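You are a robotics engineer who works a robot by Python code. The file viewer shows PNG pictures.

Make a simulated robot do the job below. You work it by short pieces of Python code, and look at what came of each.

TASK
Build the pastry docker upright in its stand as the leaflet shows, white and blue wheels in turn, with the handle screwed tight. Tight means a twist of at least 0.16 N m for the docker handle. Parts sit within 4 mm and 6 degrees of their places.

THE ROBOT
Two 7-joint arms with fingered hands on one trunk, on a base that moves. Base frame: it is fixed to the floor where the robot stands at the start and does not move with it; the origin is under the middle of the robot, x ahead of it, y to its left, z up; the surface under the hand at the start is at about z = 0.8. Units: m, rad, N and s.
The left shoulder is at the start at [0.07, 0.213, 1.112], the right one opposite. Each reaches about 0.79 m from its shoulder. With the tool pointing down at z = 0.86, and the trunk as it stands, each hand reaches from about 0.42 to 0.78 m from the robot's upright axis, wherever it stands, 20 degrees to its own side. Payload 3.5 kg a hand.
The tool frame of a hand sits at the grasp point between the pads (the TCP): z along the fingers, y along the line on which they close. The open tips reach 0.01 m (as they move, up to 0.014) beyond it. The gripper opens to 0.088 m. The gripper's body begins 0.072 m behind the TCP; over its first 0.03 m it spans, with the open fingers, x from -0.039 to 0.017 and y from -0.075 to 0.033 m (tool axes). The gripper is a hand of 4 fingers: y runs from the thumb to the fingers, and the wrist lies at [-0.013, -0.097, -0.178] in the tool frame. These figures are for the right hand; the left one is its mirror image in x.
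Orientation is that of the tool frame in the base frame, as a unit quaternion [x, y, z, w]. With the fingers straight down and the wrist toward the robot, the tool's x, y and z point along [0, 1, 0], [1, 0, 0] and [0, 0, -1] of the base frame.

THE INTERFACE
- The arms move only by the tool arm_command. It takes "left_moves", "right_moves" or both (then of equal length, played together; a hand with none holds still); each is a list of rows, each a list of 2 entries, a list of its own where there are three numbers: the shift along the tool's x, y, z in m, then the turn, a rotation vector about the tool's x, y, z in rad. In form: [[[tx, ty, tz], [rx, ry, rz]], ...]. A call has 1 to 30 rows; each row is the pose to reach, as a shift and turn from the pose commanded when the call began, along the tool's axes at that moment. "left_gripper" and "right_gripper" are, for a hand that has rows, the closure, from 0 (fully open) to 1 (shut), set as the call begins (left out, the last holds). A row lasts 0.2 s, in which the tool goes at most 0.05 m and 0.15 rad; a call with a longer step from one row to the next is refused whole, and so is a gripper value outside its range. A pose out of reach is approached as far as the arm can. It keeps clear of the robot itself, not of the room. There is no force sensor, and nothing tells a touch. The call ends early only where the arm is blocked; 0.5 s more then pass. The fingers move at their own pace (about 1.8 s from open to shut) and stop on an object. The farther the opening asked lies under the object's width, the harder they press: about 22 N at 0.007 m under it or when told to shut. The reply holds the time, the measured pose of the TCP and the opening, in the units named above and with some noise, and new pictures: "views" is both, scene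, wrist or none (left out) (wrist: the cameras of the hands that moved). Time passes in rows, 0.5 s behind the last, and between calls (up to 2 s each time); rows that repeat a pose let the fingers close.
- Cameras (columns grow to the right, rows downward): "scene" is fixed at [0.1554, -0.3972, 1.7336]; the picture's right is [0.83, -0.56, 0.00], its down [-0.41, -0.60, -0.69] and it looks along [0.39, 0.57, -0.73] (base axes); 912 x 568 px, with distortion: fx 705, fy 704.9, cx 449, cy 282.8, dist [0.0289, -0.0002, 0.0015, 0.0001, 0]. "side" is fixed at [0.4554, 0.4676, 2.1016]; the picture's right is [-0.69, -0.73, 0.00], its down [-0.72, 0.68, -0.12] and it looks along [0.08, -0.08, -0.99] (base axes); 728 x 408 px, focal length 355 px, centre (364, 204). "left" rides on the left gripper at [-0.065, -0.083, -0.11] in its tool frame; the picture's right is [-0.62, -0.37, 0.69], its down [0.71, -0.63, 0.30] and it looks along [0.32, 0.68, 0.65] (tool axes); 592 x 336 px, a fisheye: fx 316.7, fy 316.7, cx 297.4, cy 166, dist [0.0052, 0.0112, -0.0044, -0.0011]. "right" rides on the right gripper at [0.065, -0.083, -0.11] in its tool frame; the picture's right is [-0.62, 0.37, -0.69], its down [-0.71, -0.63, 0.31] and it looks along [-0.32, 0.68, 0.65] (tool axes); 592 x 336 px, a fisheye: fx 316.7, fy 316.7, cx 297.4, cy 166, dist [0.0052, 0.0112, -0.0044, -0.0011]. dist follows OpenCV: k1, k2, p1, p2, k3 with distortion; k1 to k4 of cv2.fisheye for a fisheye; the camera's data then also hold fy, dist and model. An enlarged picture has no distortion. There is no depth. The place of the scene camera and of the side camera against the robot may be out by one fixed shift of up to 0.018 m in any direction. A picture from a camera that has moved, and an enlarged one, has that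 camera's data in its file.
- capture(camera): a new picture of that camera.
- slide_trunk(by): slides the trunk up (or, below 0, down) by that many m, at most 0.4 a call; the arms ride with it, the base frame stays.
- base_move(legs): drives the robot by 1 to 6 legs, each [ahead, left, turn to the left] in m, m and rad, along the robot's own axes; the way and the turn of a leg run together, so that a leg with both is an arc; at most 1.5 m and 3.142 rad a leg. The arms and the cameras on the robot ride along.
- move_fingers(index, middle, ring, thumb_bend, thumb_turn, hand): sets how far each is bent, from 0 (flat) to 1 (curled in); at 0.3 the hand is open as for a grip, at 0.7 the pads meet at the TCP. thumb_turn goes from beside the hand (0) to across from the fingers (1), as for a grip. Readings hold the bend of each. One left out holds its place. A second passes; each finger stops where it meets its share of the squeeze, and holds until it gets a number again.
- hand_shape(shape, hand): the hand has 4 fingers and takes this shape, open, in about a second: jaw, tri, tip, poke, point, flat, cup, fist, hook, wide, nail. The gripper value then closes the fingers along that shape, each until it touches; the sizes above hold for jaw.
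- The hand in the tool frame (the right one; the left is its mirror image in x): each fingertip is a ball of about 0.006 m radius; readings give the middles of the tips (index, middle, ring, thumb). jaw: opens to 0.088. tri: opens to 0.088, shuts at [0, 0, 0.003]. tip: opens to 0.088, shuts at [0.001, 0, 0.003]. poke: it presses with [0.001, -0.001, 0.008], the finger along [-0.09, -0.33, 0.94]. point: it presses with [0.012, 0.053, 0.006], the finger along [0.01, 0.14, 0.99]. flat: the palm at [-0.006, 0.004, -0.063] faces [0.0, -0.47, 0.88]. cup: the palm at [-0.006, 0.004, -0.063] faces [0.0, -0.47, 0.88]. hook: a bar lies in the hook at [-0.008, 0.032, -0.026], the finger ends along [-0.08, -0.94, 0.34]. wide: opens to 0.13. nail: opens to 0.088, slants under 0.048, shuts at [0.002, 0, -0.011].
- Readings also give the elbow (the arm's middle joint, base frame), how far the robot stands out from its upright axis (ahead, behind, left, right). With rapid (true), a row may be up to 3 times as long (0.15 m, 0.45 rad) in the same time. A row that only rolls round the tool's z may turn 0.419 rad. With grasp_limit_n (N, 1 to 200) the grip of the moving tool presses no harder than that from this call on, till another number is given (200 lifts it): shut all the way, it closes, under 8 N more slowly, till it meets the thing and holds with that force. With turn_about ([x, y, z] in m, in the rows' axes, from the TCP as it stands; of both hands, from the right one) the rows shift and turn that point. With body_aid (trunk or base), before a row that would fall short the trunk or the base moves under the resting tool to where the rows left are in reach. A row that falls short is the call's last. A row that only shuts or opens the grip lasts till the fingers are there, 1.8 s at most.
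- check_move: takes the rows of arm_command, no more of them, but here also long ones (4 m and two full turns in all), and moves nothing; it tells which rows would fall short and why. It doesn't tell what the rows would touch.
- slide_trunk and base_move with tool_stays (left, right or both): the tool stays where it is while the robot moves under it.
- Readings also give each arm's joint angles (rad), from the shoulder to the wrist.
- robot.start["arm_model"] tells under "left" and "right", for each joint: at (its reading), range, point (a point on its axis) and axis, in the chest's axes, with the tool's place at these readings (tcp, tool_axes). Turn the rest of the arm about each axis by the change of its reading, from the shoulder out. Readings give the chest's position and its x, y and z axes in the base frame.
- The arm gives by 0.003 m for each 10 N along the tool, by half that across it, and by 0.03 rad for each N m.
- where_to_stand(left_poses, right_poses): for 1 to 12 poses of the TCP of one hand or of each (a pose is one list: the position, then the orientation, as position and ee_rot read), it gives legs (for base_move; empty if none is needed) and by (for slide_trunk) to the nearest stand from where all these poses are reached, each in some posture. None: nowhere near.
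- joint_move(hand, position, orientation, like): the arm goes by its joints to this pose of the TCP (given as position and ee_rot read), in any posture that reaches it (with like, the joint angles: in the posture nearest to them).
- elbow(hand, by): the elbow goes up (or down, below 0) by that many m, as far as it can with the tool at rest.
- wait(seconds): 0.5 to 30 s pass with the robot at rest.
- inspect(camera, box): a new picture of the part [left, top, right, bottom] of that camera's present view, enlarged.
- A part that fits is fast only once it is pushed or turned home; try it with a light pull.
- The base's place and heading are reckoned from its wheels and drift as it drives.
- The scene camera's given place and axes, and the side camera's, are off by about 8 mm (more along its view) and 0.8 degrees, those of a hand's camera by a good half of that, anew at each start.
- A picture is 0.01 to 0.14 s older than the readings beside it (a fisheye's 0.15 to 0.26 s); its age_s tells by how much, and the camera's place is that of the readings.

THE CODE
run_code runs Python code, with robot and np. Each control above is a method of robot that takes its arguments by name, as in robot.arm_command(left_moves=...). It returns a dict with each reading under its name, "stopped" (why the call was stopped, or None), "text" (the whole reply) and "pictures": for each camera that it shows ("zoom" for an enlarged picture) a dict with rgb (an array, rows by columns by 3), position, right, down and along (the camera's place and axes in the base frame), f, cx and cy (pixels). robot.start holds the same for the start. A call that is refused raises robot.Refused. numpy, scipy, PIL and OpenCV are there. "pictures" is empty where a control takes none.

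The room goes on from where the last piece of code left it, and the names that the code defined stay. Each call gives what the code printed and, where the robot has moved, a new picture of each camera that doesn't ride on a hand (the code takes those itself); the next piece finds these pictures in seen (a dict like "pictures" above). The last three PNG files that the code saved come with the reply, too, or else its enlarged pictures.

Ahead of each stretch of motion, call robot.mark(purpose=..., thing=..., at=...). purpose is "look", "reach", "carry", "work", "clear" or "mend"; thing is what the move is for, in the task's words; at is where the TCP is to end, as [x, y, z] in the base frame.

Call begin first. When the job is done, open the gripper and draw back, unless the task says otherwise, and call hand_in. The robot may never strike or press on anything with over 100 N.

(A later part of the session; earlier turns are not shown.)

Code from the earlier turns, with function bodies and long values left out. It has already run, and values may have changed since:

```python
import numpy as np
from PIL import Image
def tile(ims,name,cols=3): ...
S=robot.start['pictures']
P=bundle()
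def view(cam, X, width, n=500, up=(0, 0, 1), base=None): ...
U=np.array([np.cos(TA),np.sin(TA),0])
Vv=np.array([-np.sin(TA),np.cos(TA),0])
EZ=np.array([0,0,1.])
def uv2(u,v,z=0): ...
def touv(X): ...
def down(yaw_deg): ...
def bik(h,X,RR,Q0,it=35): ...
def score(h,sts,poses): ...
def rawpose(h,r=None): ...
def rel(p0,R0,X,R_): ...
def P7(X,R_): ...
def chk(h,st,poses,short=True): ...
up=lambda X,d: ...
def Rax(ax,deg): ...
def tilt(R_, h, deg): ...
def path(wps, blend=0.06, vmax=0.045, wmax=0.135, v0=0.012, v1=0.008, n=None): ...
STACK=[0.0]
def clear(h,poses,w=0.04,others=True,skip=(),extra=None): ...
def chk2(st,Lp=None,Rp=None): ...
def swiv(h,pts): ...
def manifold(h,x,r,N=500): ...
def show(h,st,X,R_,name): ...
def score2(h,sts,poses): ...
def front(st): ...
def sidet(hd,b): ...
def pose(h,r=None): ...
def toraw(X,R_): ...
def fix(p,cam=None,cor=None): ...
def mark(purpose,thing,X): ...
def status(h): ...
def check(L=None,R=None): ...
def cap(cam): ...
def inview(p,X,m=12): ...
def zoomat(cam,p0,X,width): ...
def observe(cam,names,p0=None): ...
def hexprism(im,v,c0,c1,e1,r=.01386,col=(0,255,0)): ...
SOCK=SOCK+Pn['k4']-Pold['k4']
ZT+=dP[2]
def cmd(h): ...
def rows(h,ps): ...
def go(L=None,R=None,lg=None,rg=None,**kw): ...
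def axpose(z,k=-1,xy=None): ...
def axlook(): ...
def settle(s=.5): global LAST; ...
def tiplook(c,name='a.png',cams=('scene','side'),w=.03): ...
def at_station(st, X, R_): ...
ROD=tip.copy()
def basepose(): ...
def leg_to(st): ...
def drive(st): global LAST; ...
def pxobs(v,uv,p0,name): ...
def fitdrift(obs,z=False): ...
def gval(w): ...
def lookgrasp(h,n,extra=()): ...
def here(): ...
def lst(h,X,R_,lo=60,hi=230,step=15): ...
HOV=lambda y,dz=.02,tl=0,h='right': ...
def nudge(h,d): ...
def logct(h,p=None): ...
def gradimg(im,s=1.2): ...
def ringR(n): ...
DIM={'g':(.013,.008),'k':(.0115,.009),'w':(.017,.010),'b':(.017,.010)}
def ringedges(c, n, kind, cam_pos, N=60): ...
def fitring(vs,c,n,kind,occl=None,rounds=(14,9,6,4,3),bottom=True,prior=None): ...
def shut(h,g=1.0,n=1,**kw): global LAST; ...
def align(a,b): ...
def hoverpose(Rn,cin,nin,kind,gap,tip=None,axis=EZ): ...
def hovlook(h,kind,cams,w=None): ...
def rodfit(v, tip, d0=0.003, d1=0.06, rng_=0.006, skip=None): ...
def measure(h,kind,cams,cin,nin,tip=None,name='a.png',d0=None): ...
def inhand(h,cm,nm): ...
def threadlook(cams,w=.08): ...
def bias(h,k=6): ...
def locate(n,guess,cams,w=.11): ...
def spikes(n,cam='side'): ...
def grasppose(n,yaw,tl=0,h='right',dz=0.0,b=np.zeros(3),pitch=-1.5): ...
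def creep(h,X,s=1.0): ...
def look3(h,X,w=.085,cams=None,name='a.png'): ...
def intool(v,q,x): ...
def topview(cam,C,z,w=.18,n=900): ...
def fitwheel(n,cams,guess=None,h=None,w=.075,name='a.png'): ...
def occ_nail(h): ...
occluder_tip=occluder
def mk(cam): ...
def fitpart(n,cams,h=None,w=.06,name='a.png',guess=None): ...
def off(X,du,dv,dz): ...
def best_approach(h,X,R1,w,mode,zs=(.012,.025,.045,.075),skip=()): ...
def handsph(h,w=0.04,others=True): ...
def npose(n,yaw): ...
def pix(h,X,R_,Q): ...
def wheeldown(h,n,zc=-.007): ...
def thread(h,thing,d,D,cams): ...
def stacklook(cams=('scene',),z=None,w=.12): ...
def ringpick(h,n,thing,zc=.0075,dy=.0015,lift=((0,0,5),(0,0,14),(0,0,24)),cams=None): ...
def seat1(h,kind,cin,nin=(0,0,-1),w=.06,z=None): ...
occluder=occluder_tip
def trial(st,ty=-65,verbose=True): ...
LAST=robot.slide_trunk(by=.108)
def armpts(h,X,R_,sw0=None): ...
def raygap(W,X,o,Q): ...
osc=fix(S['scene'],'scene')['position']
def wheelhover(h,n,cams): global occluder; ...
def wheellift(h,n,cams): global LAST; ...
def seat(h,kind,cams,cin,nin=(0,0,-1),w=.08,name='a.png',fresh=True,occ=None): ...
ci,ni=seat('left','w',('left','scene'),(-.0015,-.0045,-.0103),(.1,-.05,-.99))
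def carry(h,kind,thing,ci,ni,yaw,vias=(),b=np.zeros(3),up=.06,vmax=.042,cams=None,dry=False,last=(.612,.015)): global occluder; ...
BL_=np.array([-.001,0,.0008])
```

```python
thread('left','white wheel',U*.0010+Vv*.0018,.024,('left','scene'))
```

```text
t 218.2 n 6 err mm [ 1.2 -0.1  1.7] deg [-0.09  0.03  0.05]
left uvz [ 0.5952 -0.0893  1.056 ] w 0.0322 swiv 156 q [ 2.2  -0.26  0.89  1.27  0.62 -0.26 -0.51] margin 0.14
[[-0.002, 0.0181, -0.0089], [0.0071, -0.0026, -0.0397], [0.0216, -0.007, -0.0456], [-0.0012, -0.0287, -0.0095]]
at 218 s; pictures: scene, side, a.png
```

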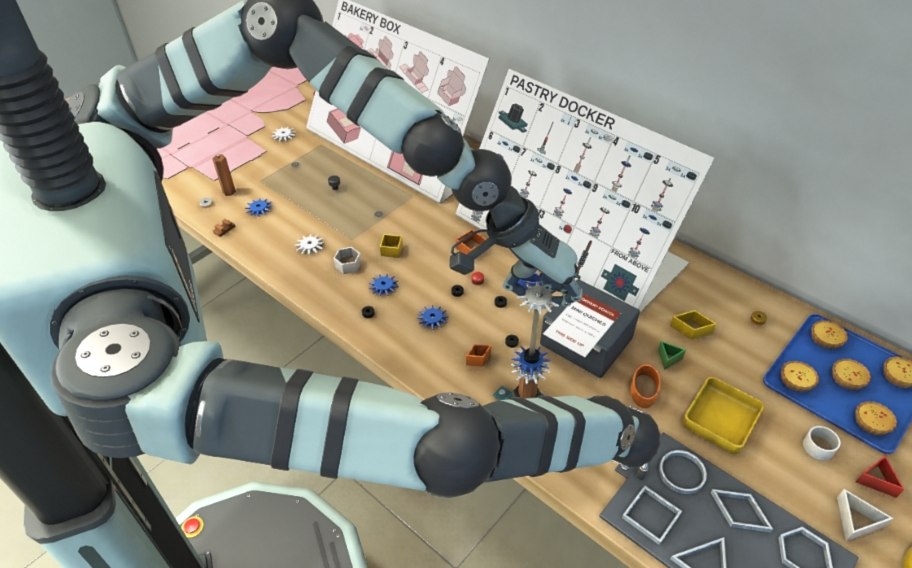

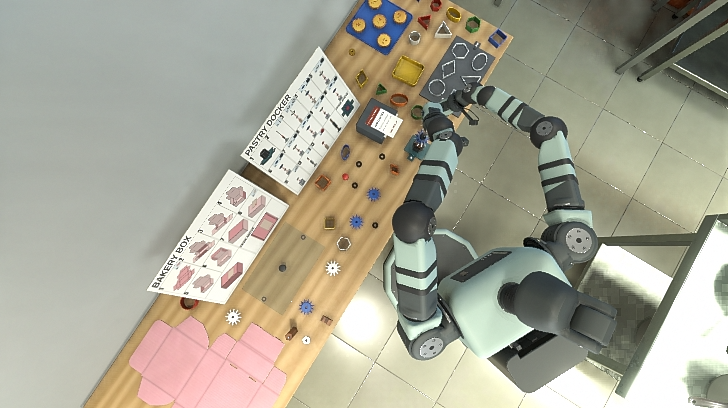

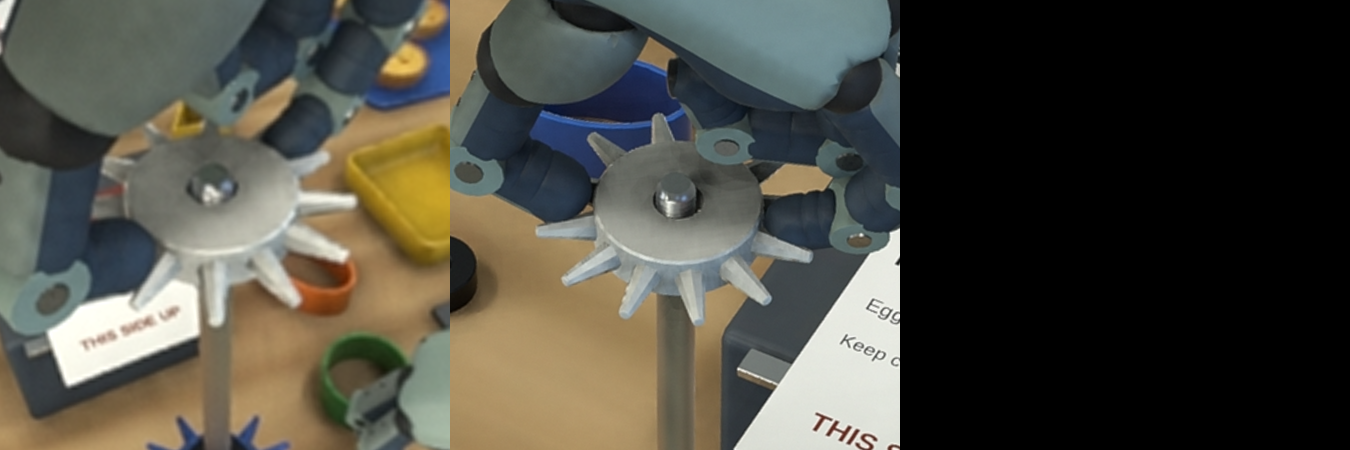

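```python
BL_=np.array([-.0016,-.0023,.0012])
def release(h,thing,shape,dz,cams=('scene',)):
    global LAST
    mark('clear',thing,cmd(h)[0]);LAST=robot.hand_shape(shape=shape,hand=h);STACK[0]+=dz
    S['scene']=cap('scene');S['side']=cap('side');stacklook(cams,w=.14);print(LAST['time_s'],STACK)
release('left','white wheel','nail',.0097)
occluder=occluder_tip
c2=fitpart('k5',('right',),'right')
p2,R2=pose('right');print('P in tool',(R2.T@(P['k5']-p2)*1e3).round(1),'fit in tool',(R2.T@(c2-p2)*1e3).round(1),LAST['right_fingertips'])
```

```text
219.1 [0.0557]
k5 [ 0.5935 -0.197   0.807 ] was [ 0.5918 -0.1998  0.8037] q 0.57
P in tool [ 1.   0.4 25.4] fit in tool [ 1.7  3.6 22.1] [[0.0064, 0.0242, 0.0046], [-0.006, 0.0236, 0.003], [-0.0207, -0.0061, -0.0459], [0.0009, -0.0257, 0.0027]]
at 220 s; pictures: scene, side, b.png, a.png
```

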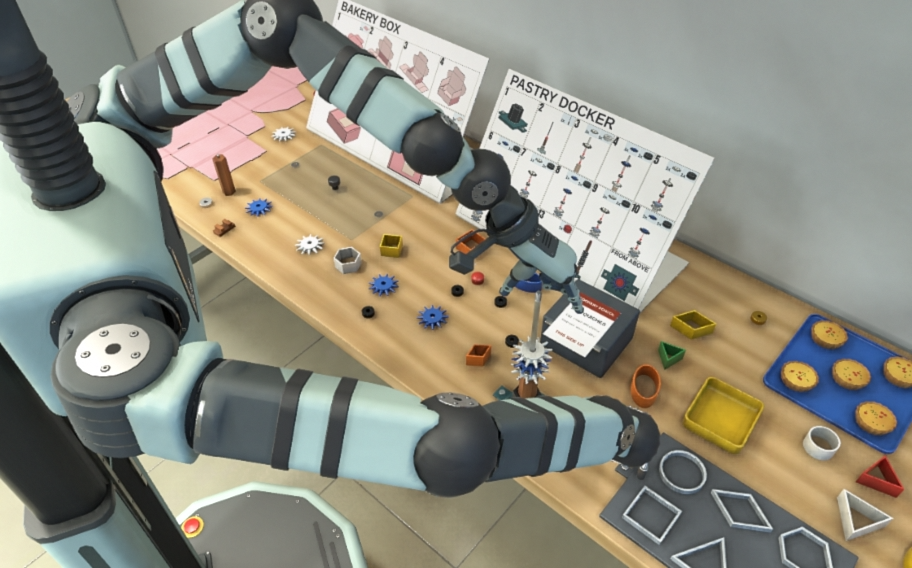

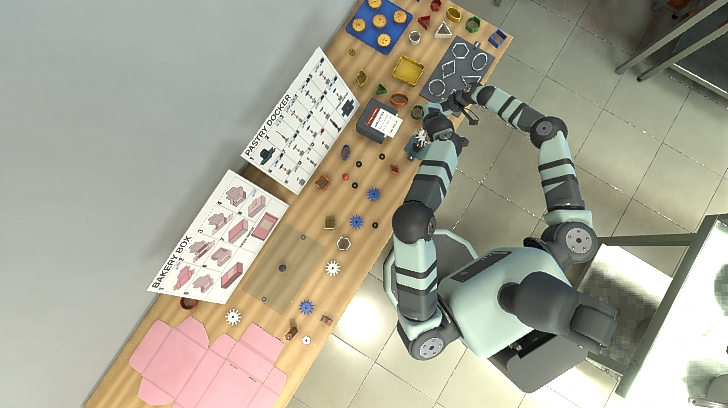

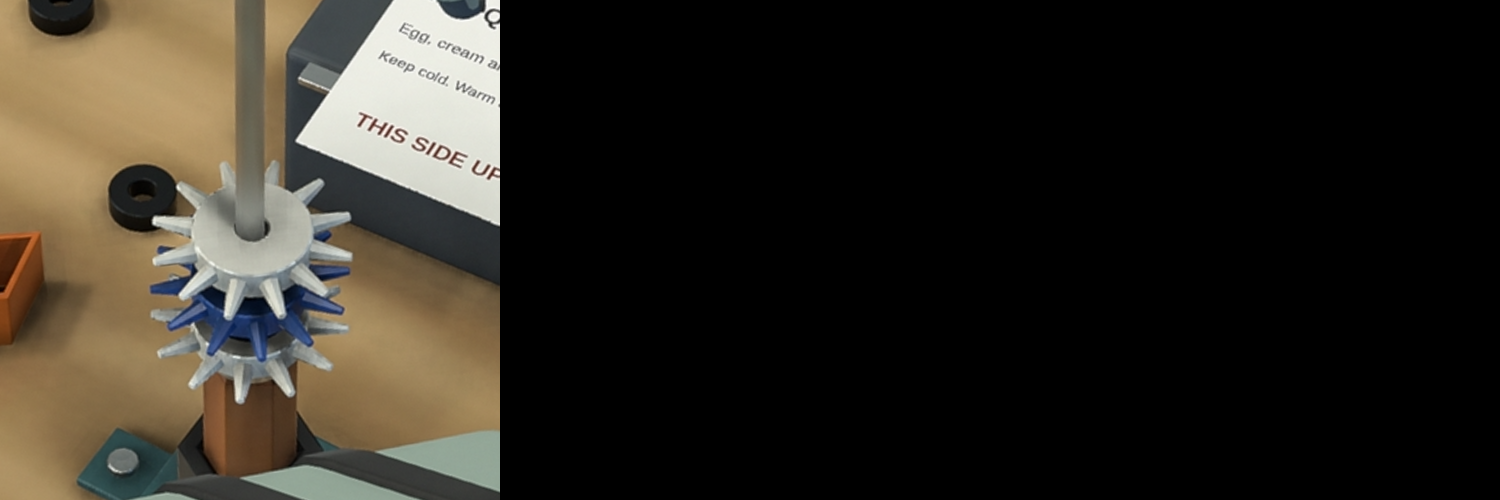

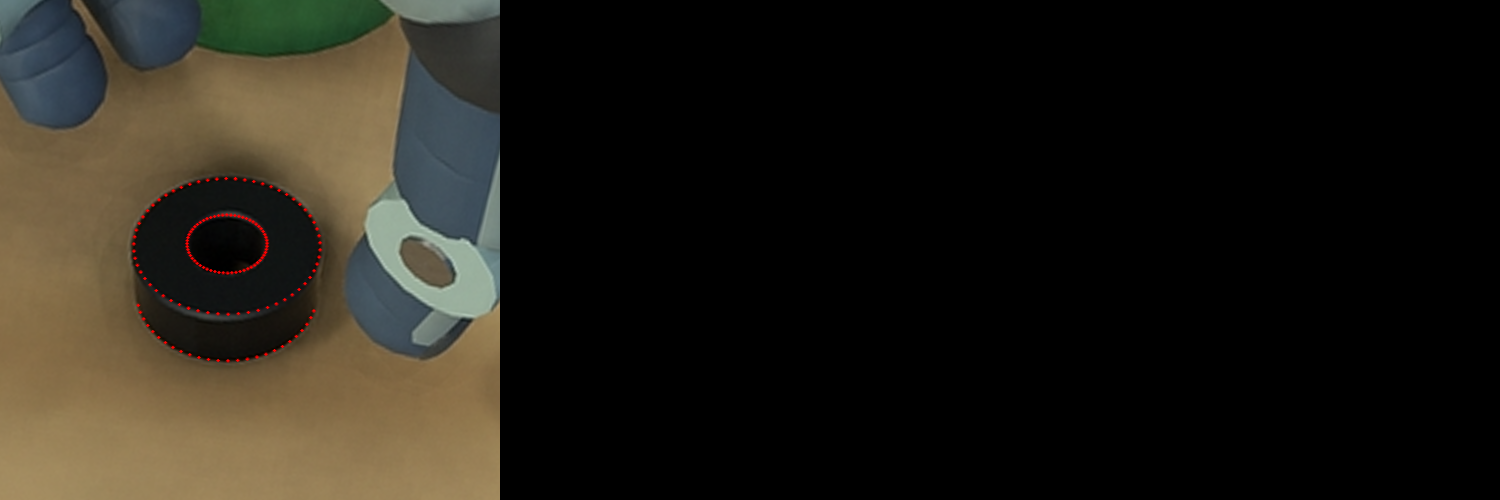

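```python
P['k5']=np.r_[(p2+R2@np.array([.0024,.0026,0]))[:2],P['k5'][2]]
r=ringpick('right','k5','black spacer',zc=.0075,dy=.001)
```

```text
t 221.1 n 3 err mm [1.3 1.  4.1] deg [ 0.07 -0.06 -0.19]
right uvz [ 0.5941 -0.1949  0.811 ] w 0.0361 swiv 132 q [ 1.43  0.54  0.92  0.86  0.26 -0.7  -2.03] margin 0.83
tip heights [7.1 9.2 8.5] part in tool [ 0.8 -3.3  7.2]
t 222.4 w 0.006 [[0.0078, 0.0068, 0.0038], [-0.0001, -0.022, 0.0041]] None z 0.0114
[[0.0078, 0.0068, 0.0038], [-0.0067, 0.0079, 0.0043], [-0.0207, -0.0061, -0.0459], [-0.0001, -0.022, 0.0041]] span 29.4
t 224.3 n 3 err mm [ 0.1  1.5 -0.1] deg [ 0.18 -0.09 -0.19]
right uvz [ 0.593  -0.1941  0.8308] w 0.0095 swiv 131 q [ 1.5   0.58  0.91  0.96  0.29 -0.67 -2.01] margin 0.93
[[0.0078, 0.0068, 0.0038], [-0.0077, 0.0086, 0.0045], [-0.0212, -0.0045, -0.0519], [0.0003, -0.02, 0.0026]]
   right [-1.6 -5.9  1.4] [-0.112  0.109 -0.988] q 0.98
tips [[0.0078, 0.0068, 0.0038], [-0.0077, 0.0086, 0.0045], [0.0003, -0.02, 0.0026]] 0.0095 t 224.3
at 224 s; pictures: scene, side, a.png
```

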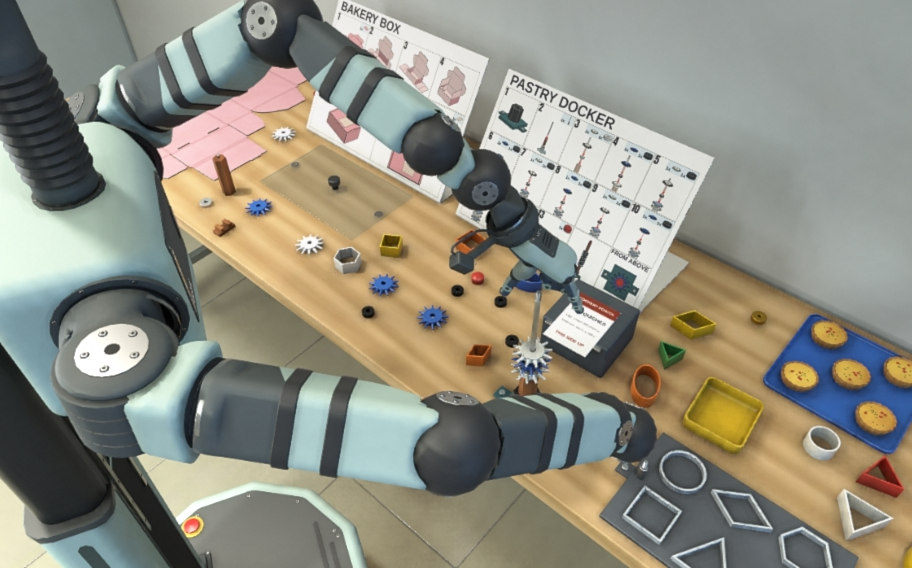

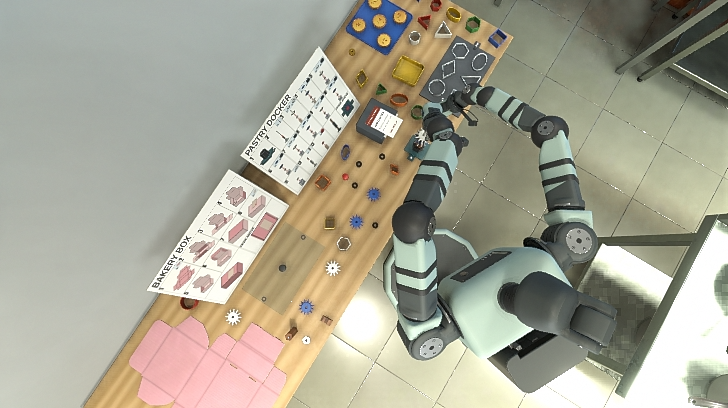

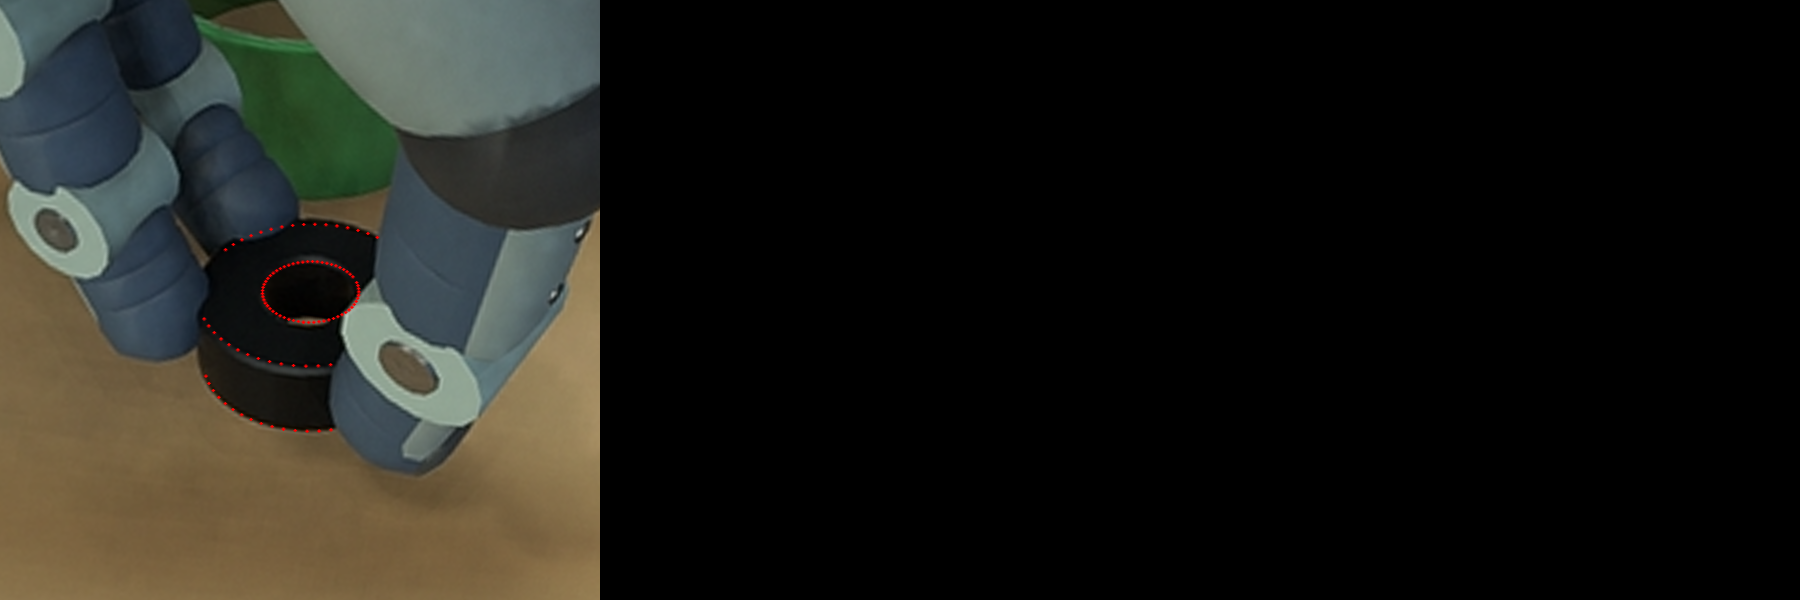

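```python
ci=r[0];ni=np.array([-.05,.04,-1.]);ni/=np.linalg.norm(ni)
p,R_=cmd('right');pL,RL=cmd('left');b=np.array([0,.001,.001])
Xh,Rh=hoverpose(down(45),ci,ni,'k',.008);Xh=Xh-b
ps=path([(p,R_),(np.r_[uv2(.593,-.185)[:2],Xh[2]+.016],Rh,.06),(Xh+EZ*.006,Rh,.01),(Xh,Rh)],vmax=.042,v0=.012,v1=.006)
Xp=np.r_[uv2(.595,.075)[:2],1.11]
psL=path([(pL,RL),(pL+EZ*.05,RL,.016),(Xp,down(-62))],v0=.015,v1=.012)
print(len(ps),len(psL),check(L=psL,R=ps)[:300],clear('right',ps,.02,'tri')[:3],clear('left',psL,.07,'nail')[:2],pix('left',Xp,down(-62),ROD))
mark('carry','black spacer',Xh)
go(L=psL,R=ps,lg=gval(.047));settle(.5)
S['scene']=cap('scene');S['side']=cap('side');occluder=occluder_tip
cm,nm=measure('right','k',('right','left'),ci,ni)
print(LAST['right_fingertips'])
```

```text
12 8 OK [(10.4, 'rod', 11, 10), (28.6, 'green', 0, 20), (39.5, 'table', 0, 10)] [(24.2, 'rod', 0, 27), (123.3, 'stack', 0, 0)] (334, 33, -66, 0.27)
t 227.1 n 12 err mm [-0.1  1.8  2.4] deg [ 0.15 -0.07  0.02]
left uvz [0.5953 0.0768 1.1124] w 0.0487 swiv 142 q [ 2.47  0.34  0.93  2.02  0.62 -0.07 -0.45] margin 0.49
t 227.1 n 12 err mm [-0.8  0.8  1.4] deg [0.05 0.13 0.16]
right uvz [ 0.5908 -0.0829  1.0907] w 0.008 swiv 118 q [ 2.12  0.7   1.07  1.6   0.67 -0.55 -1.67] margin 0.79
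right rod off -2.8 slope 0.000 sc 34 ring-rod lateral 1.1 tilt [7.  3.1] q 0.93
left rod off -2.6 slope 0.000 sc 22 ring-rod lateral 0.4 tilt [-7.9 -5.3] q 0.56
offset uv mm [ 0.  -1.1] gap [8.1 9.2] by arm [-1.1  0.2  8.6]
[[0.0078, 0.0068, 0.0038], [-0.0066, 0.0084, 0.0029], [-0.0212, -0.0045, -0.0519], [0.0011, -0.0202, 0.0033]]
at 228 s; pictures: scene, side, a.png
```

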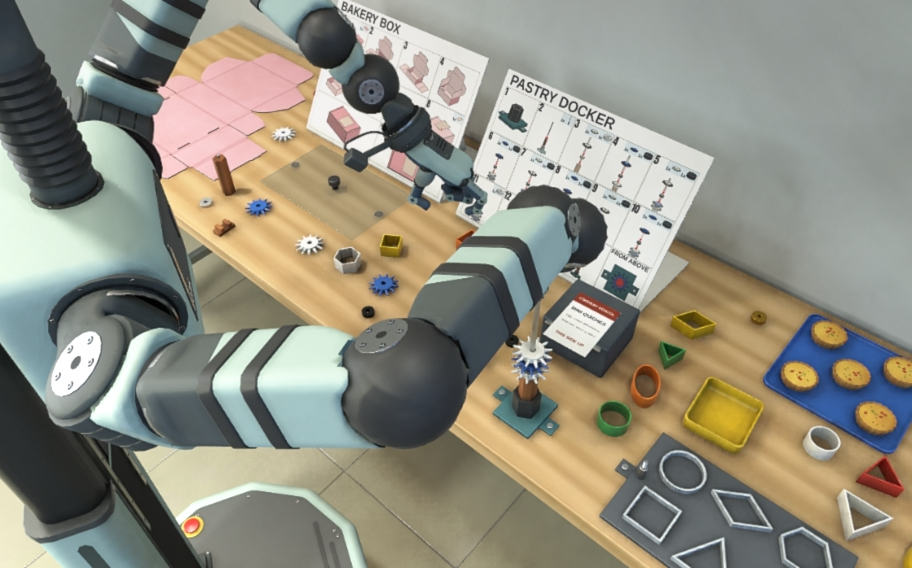

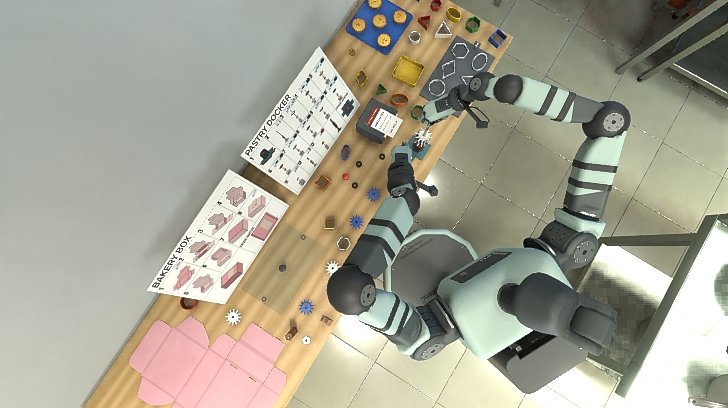

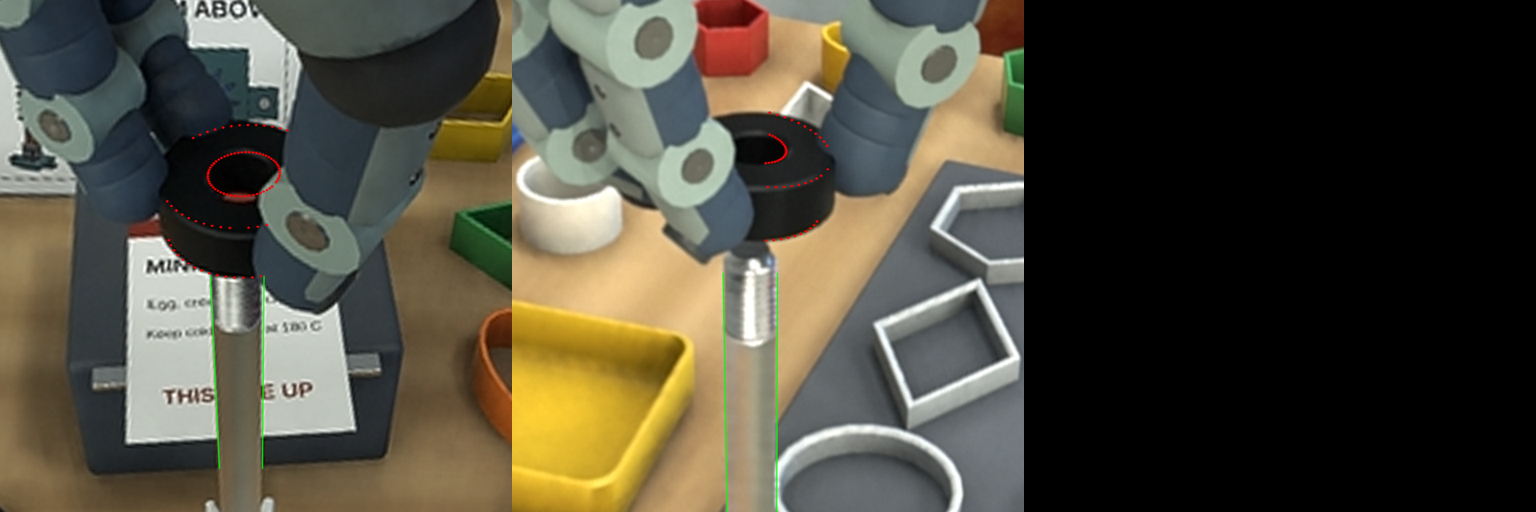

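```python
thread('right','black spacer',U*.0002+Vv*.0009,.030,('right','left'))
```

```text
t 229.3 n 6 err mm [-0.7  0.5 -1.4] deg [0.3  0.18 0.16]
right uvz [ 0.5911 -0.0823  1.0579] w 0.008 swiv 119 q [ 2.06  0.71  1.05  1.62  0.62 -0.49 -1.68] margin 0.85
[[0.0078, 0.0068, 0.0038], [-0.0066, 0.0084, 0.0029], [-0.0212, -0.0045, -0.0519], [0.0011, -0.0202, 0.0033]]
at 229 s; pictures: scene, side, a.png
```

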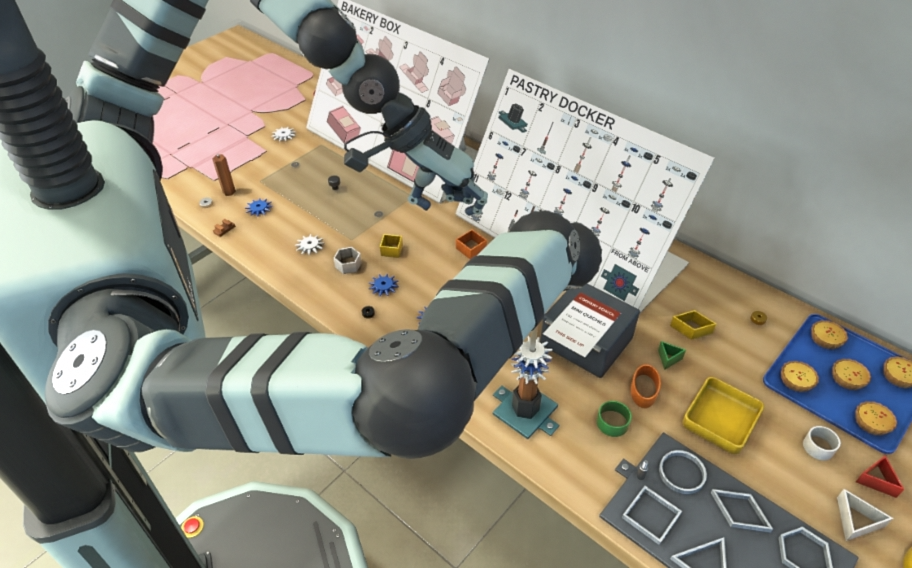

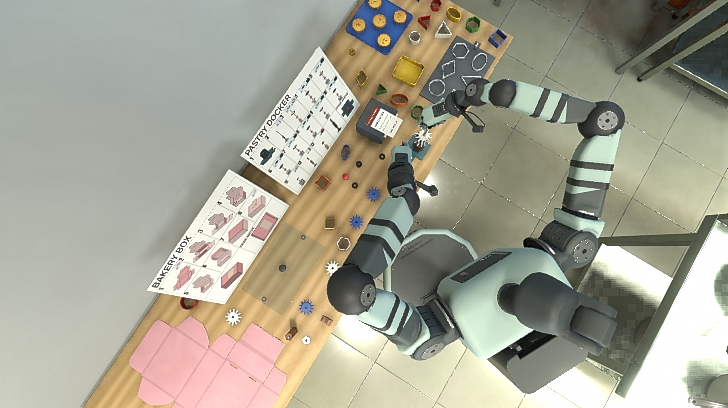

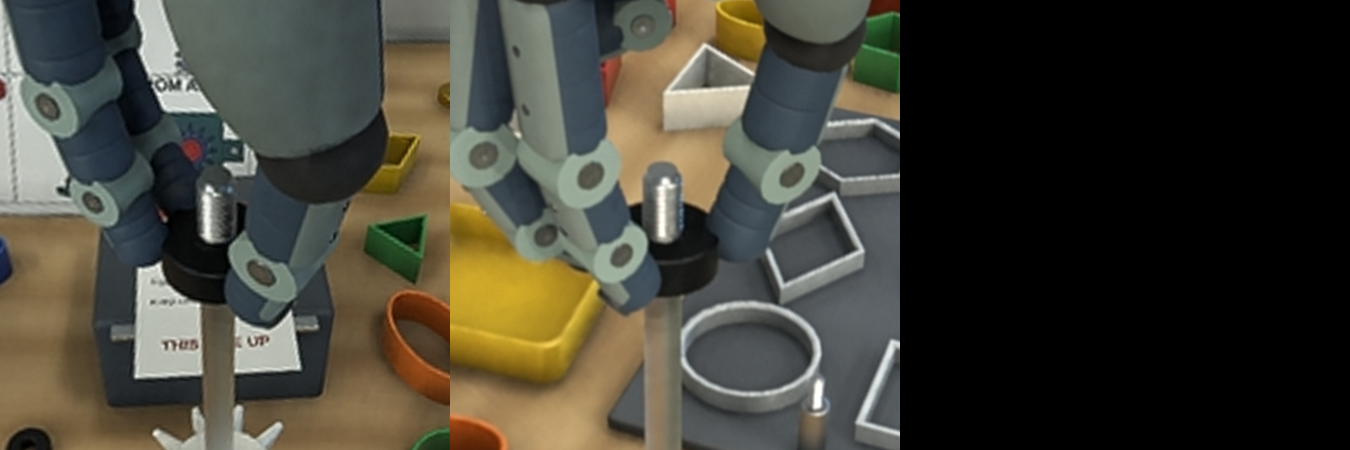

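```python
mark('clear','black spacer',cmd('right')[0])
shut('right',gval(.036),2);STACK[0]+=.009
S['scene']=cap('scene');S['side']=cap('side');stacklook(('scene','left'),w=.14)
for u_,v_,z_,yaw in((.56,-.26,1.0,30),(.55,-.25,.95,30),(.56,-.25,.9,40),(.52,-.28,1.0,20),(.5,-.3,1.05,20)):
    X=np.r_[uv2(u_,v_)[:2],z_]
    for sw0 in(115,130):
        r=armpts('right',X,down(yaw),sw0)
        if r: W,sw,m=r;print(u_,v_,z_,yaw,'sw %.0f m %.2f'%(sw,m),'elbow',touv(W[3]).round(2),'gap tip',raygap(W,X,osc,ROD),'stack',raygap(W,X,osc,np.r_[SOCK[:2],.92]),'handle',raygap(W,X,osc,ROD+EZ*.08))
c,out=fitwheel('blueB',('side','left'))
```

```text
t 231.0 w 0.035 [[0.0075, 0.0236, 0.004], [0.0001, -0.0255, 0.0042]] None z 0.2587
0.56 -0.26 1.0 30 sw 115 m 0.45 elbow [ 0.25 -0.21  1.24] gap tip 0.06 stack -0.0 handle 0.098
0.56 -0.26 1.0 30 sw 130 m 0.96 elbow [ 0.24 -0.21  1.28] gap tip 0.045 stack -0.013 handle 0.083
0.55 -0.25 0.95 30 sw 114 m 0.60 elbow [ 0.23 -0.22  1.22] gap tip 0.089 stack 0.026 handle 0.129
0.55 -0.25 0.95 30 sw 130 m 1.07 elbow [ 0.23 -0.21  1.26] gap tip 0.072 stack 0.009 handle 0.11
0.56 -0.25 0.9 40 sw 126 m 0.49 elbow [ 0.29 -0.19  1.19] gap tip 0.09 stack 0.022 handle 0.132
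0.56 -0.25 0.9 40 sw 130 m 0.82 elbow [ 0.27 -0.2   1.21] gap tip 0.088 stack 0.021 handle 0.129
0.52 -0.28 1.0 20 sw 115 m 0.66 elbow [ 0.19 -0.23  1.26] gap tip 0.085 stack 0.027 handle 0.122
0.52 -0.28 1.0 20 sw 130 m 0.84 elbow [ 0.19 -0.22  1.3 ] gap tip 0.069 stack 0.012 handle 0.105
0.5 -0.3 1.05 20 sw 115 m 0.52 elbow [ 0.18 -0.22  1.28] gap tip 0.074 stack 0.02 handle 0.108
0.5 -0.3 1.05 20 sw 129 m 0.70 elbow [ 0.18 -0.21  1.32] gap tip 0.059 stack 0.005 handle 0.093
side [0.6344 0.1517 0.816 ] spike 13.2 474
left [0.6351 0.1512 0.816 ] spike 13.3 476
joint [0.6348 0.1515 0.816 ] q 0.9727987025149079
at 231 s; pictures: scene, side, b.png, a.png
```

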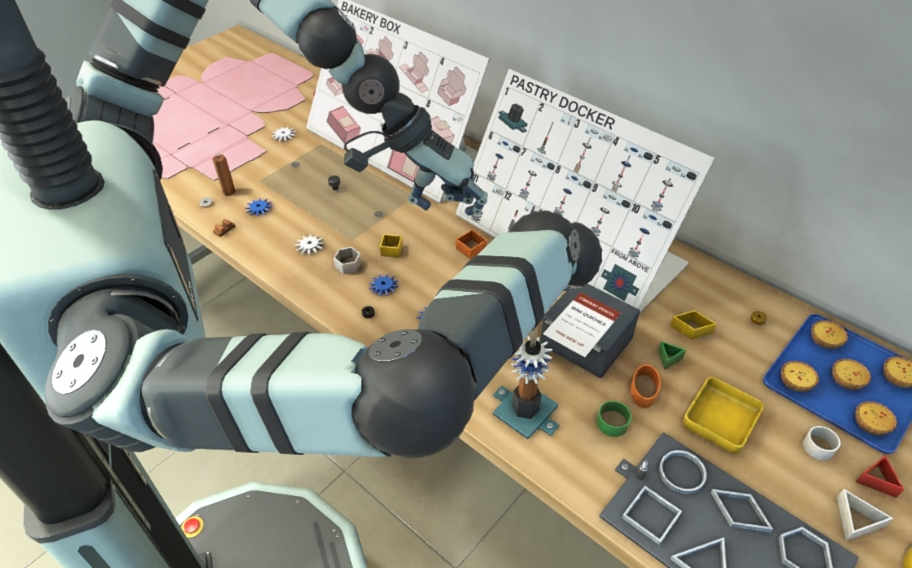

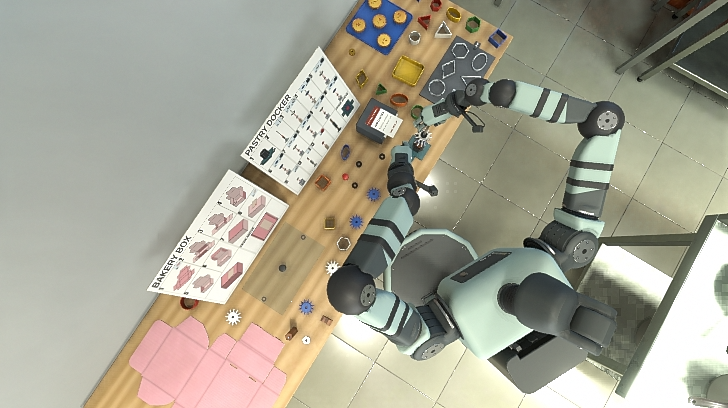

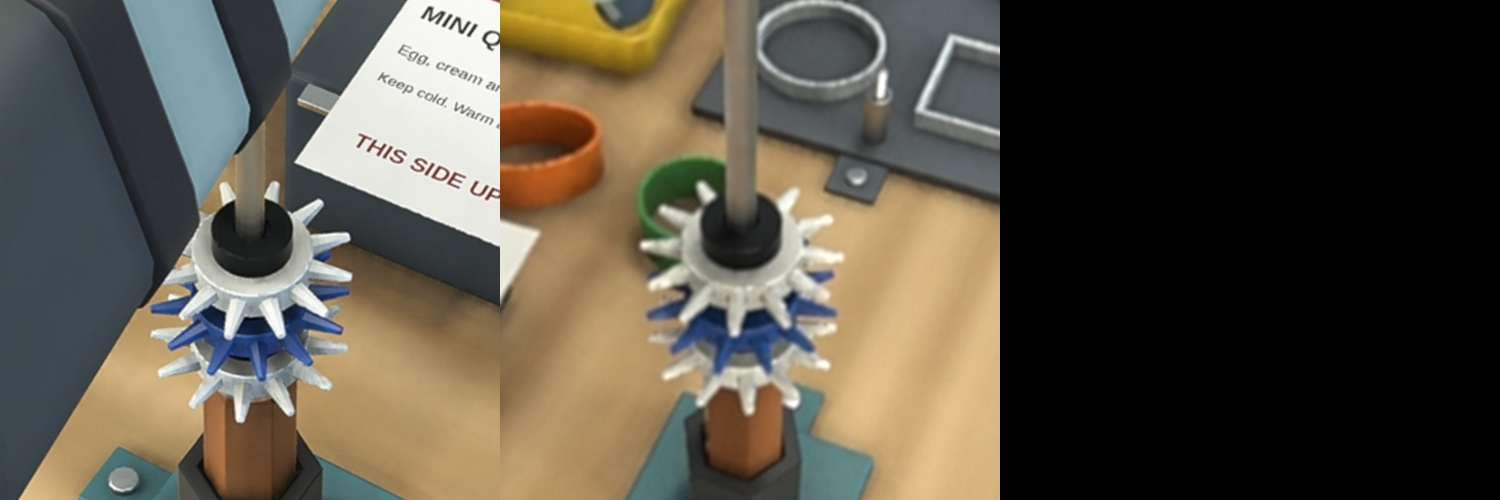

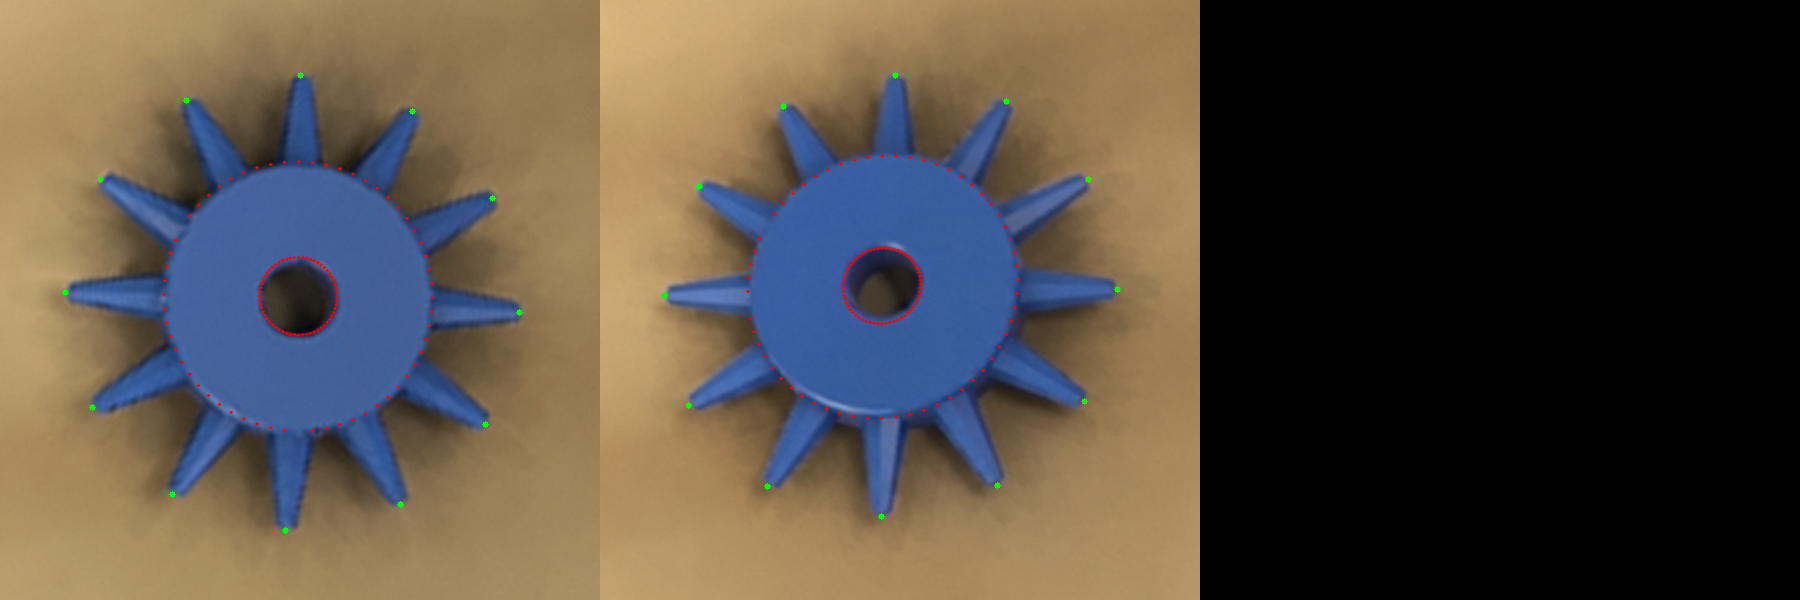

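```python
pL,RL=cmd('left');p,R_=cmd('right')
X,R1=npose('blueB',-61.7)
psR=path([(p,R_),(p+EZ*.048,R_,.018),(np.r_[uv2(.565,-.2)[:2],1.09],down(35),.06),(np.r_[uv2(.54,-.26)[:2],.97],down(25))],v0=.012,v1=.015)
psL=path([(pL,RL),(X+EZ*.08,R1,.04),(X+EZ*.02,R1)],v0=.015,v1=.008,n=max(10,len(psR)))
print(len(psR),check(L=psL,R=psR),clear('right',psR,.036,'tri')[:2],clear('left',psL,.047,'nail',skip=('blueB',))[:2])
mark('reach','blue wheel',X)
go(L=psL,R=psR);settle(.5)
def handfit(h,n,name='a.png'):
    k=n[0];p2,R2=pose(h);X=np.r_[P[n][:2],ZT+DIM[k][1]];w=.1 if k in'bw' else .06;v=view(h,X,w,600)
    oc=(occ_nail if LAST[h+'_fingertips'][3][2]<-.004 else occluder_tip)(h)
    c,_,im,q=fitring([v],X,EZ,k,oc,rounds=(34,24,14,8,5,3),bottom=k in'gk',prior=lambda a,b:np.r_[(b-EZ)/.002,(a[2]-X[2])/.00003])
    t=R2.T@(c-p2)+(np.array([0,-.003,0]) if h=='left' else 0)
    S['scene']=cap('scene');v2=view('scene',X+EZ*.005,w*1.1,600);tile([Image.fromarray(im[0]),Image.fromarray(v2['rgb'])],name,2)
    print('P in tool',(R2.T@(P[n]-p2)*1e3).round(1),'by hand camera',(t*1e3).round(1),'q %.2f'%q,'yaw %.1f'%np.degrees(np.arctan2(*touv(R2[:,1])[1::-1])),np.array(LAST[h+'_fingertips'])[[0,1,3]].round(4).tolist())
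    return np.r_[(p2+R2@t)[:2],P[n][2]]
c=handfit('left','blueB')
```

```text
9 OK [(8.8, 'rod', 0, 10), (105.2, 'stack', 0, 10)] [(18.0, 'table', 9, 0), (48.0, 'k1', 9, 31)]
t 234.2 n 10 err mm [ 0.  -0.1  1. ] deg [0.11 0.04 0.23]
left uvz [0.6347 0.1503 0.8134] w 0.0487 swiv 137 q [ 1.74  0.44  0.57  1.87  0.1   0.48 -1.02] margin 0.64
t 234.2 n 10 err mm [ 0.  -0.4 -0.2] deg [ 0.1  -0.05  0.19]
right uvz [ 0.5399 -0.2604  0.9698] w 0.0347 swiv 124 q [ 1.93  0.9   0.87  1.32  0.56 -0.56 -1.79] margin 0.91
P in tool [0.1 0.1 8.6] by hand camera [ 3.2 -2.1  3.9] q 0.99 yaw -61.5 [[0.0001, 0.0303, -0.0094], [0.0071, -0.0026, -0.0397], [-0.0004, -0.0299, -0.0118]]
at 235 s; pictures: scene, side, a.png
```

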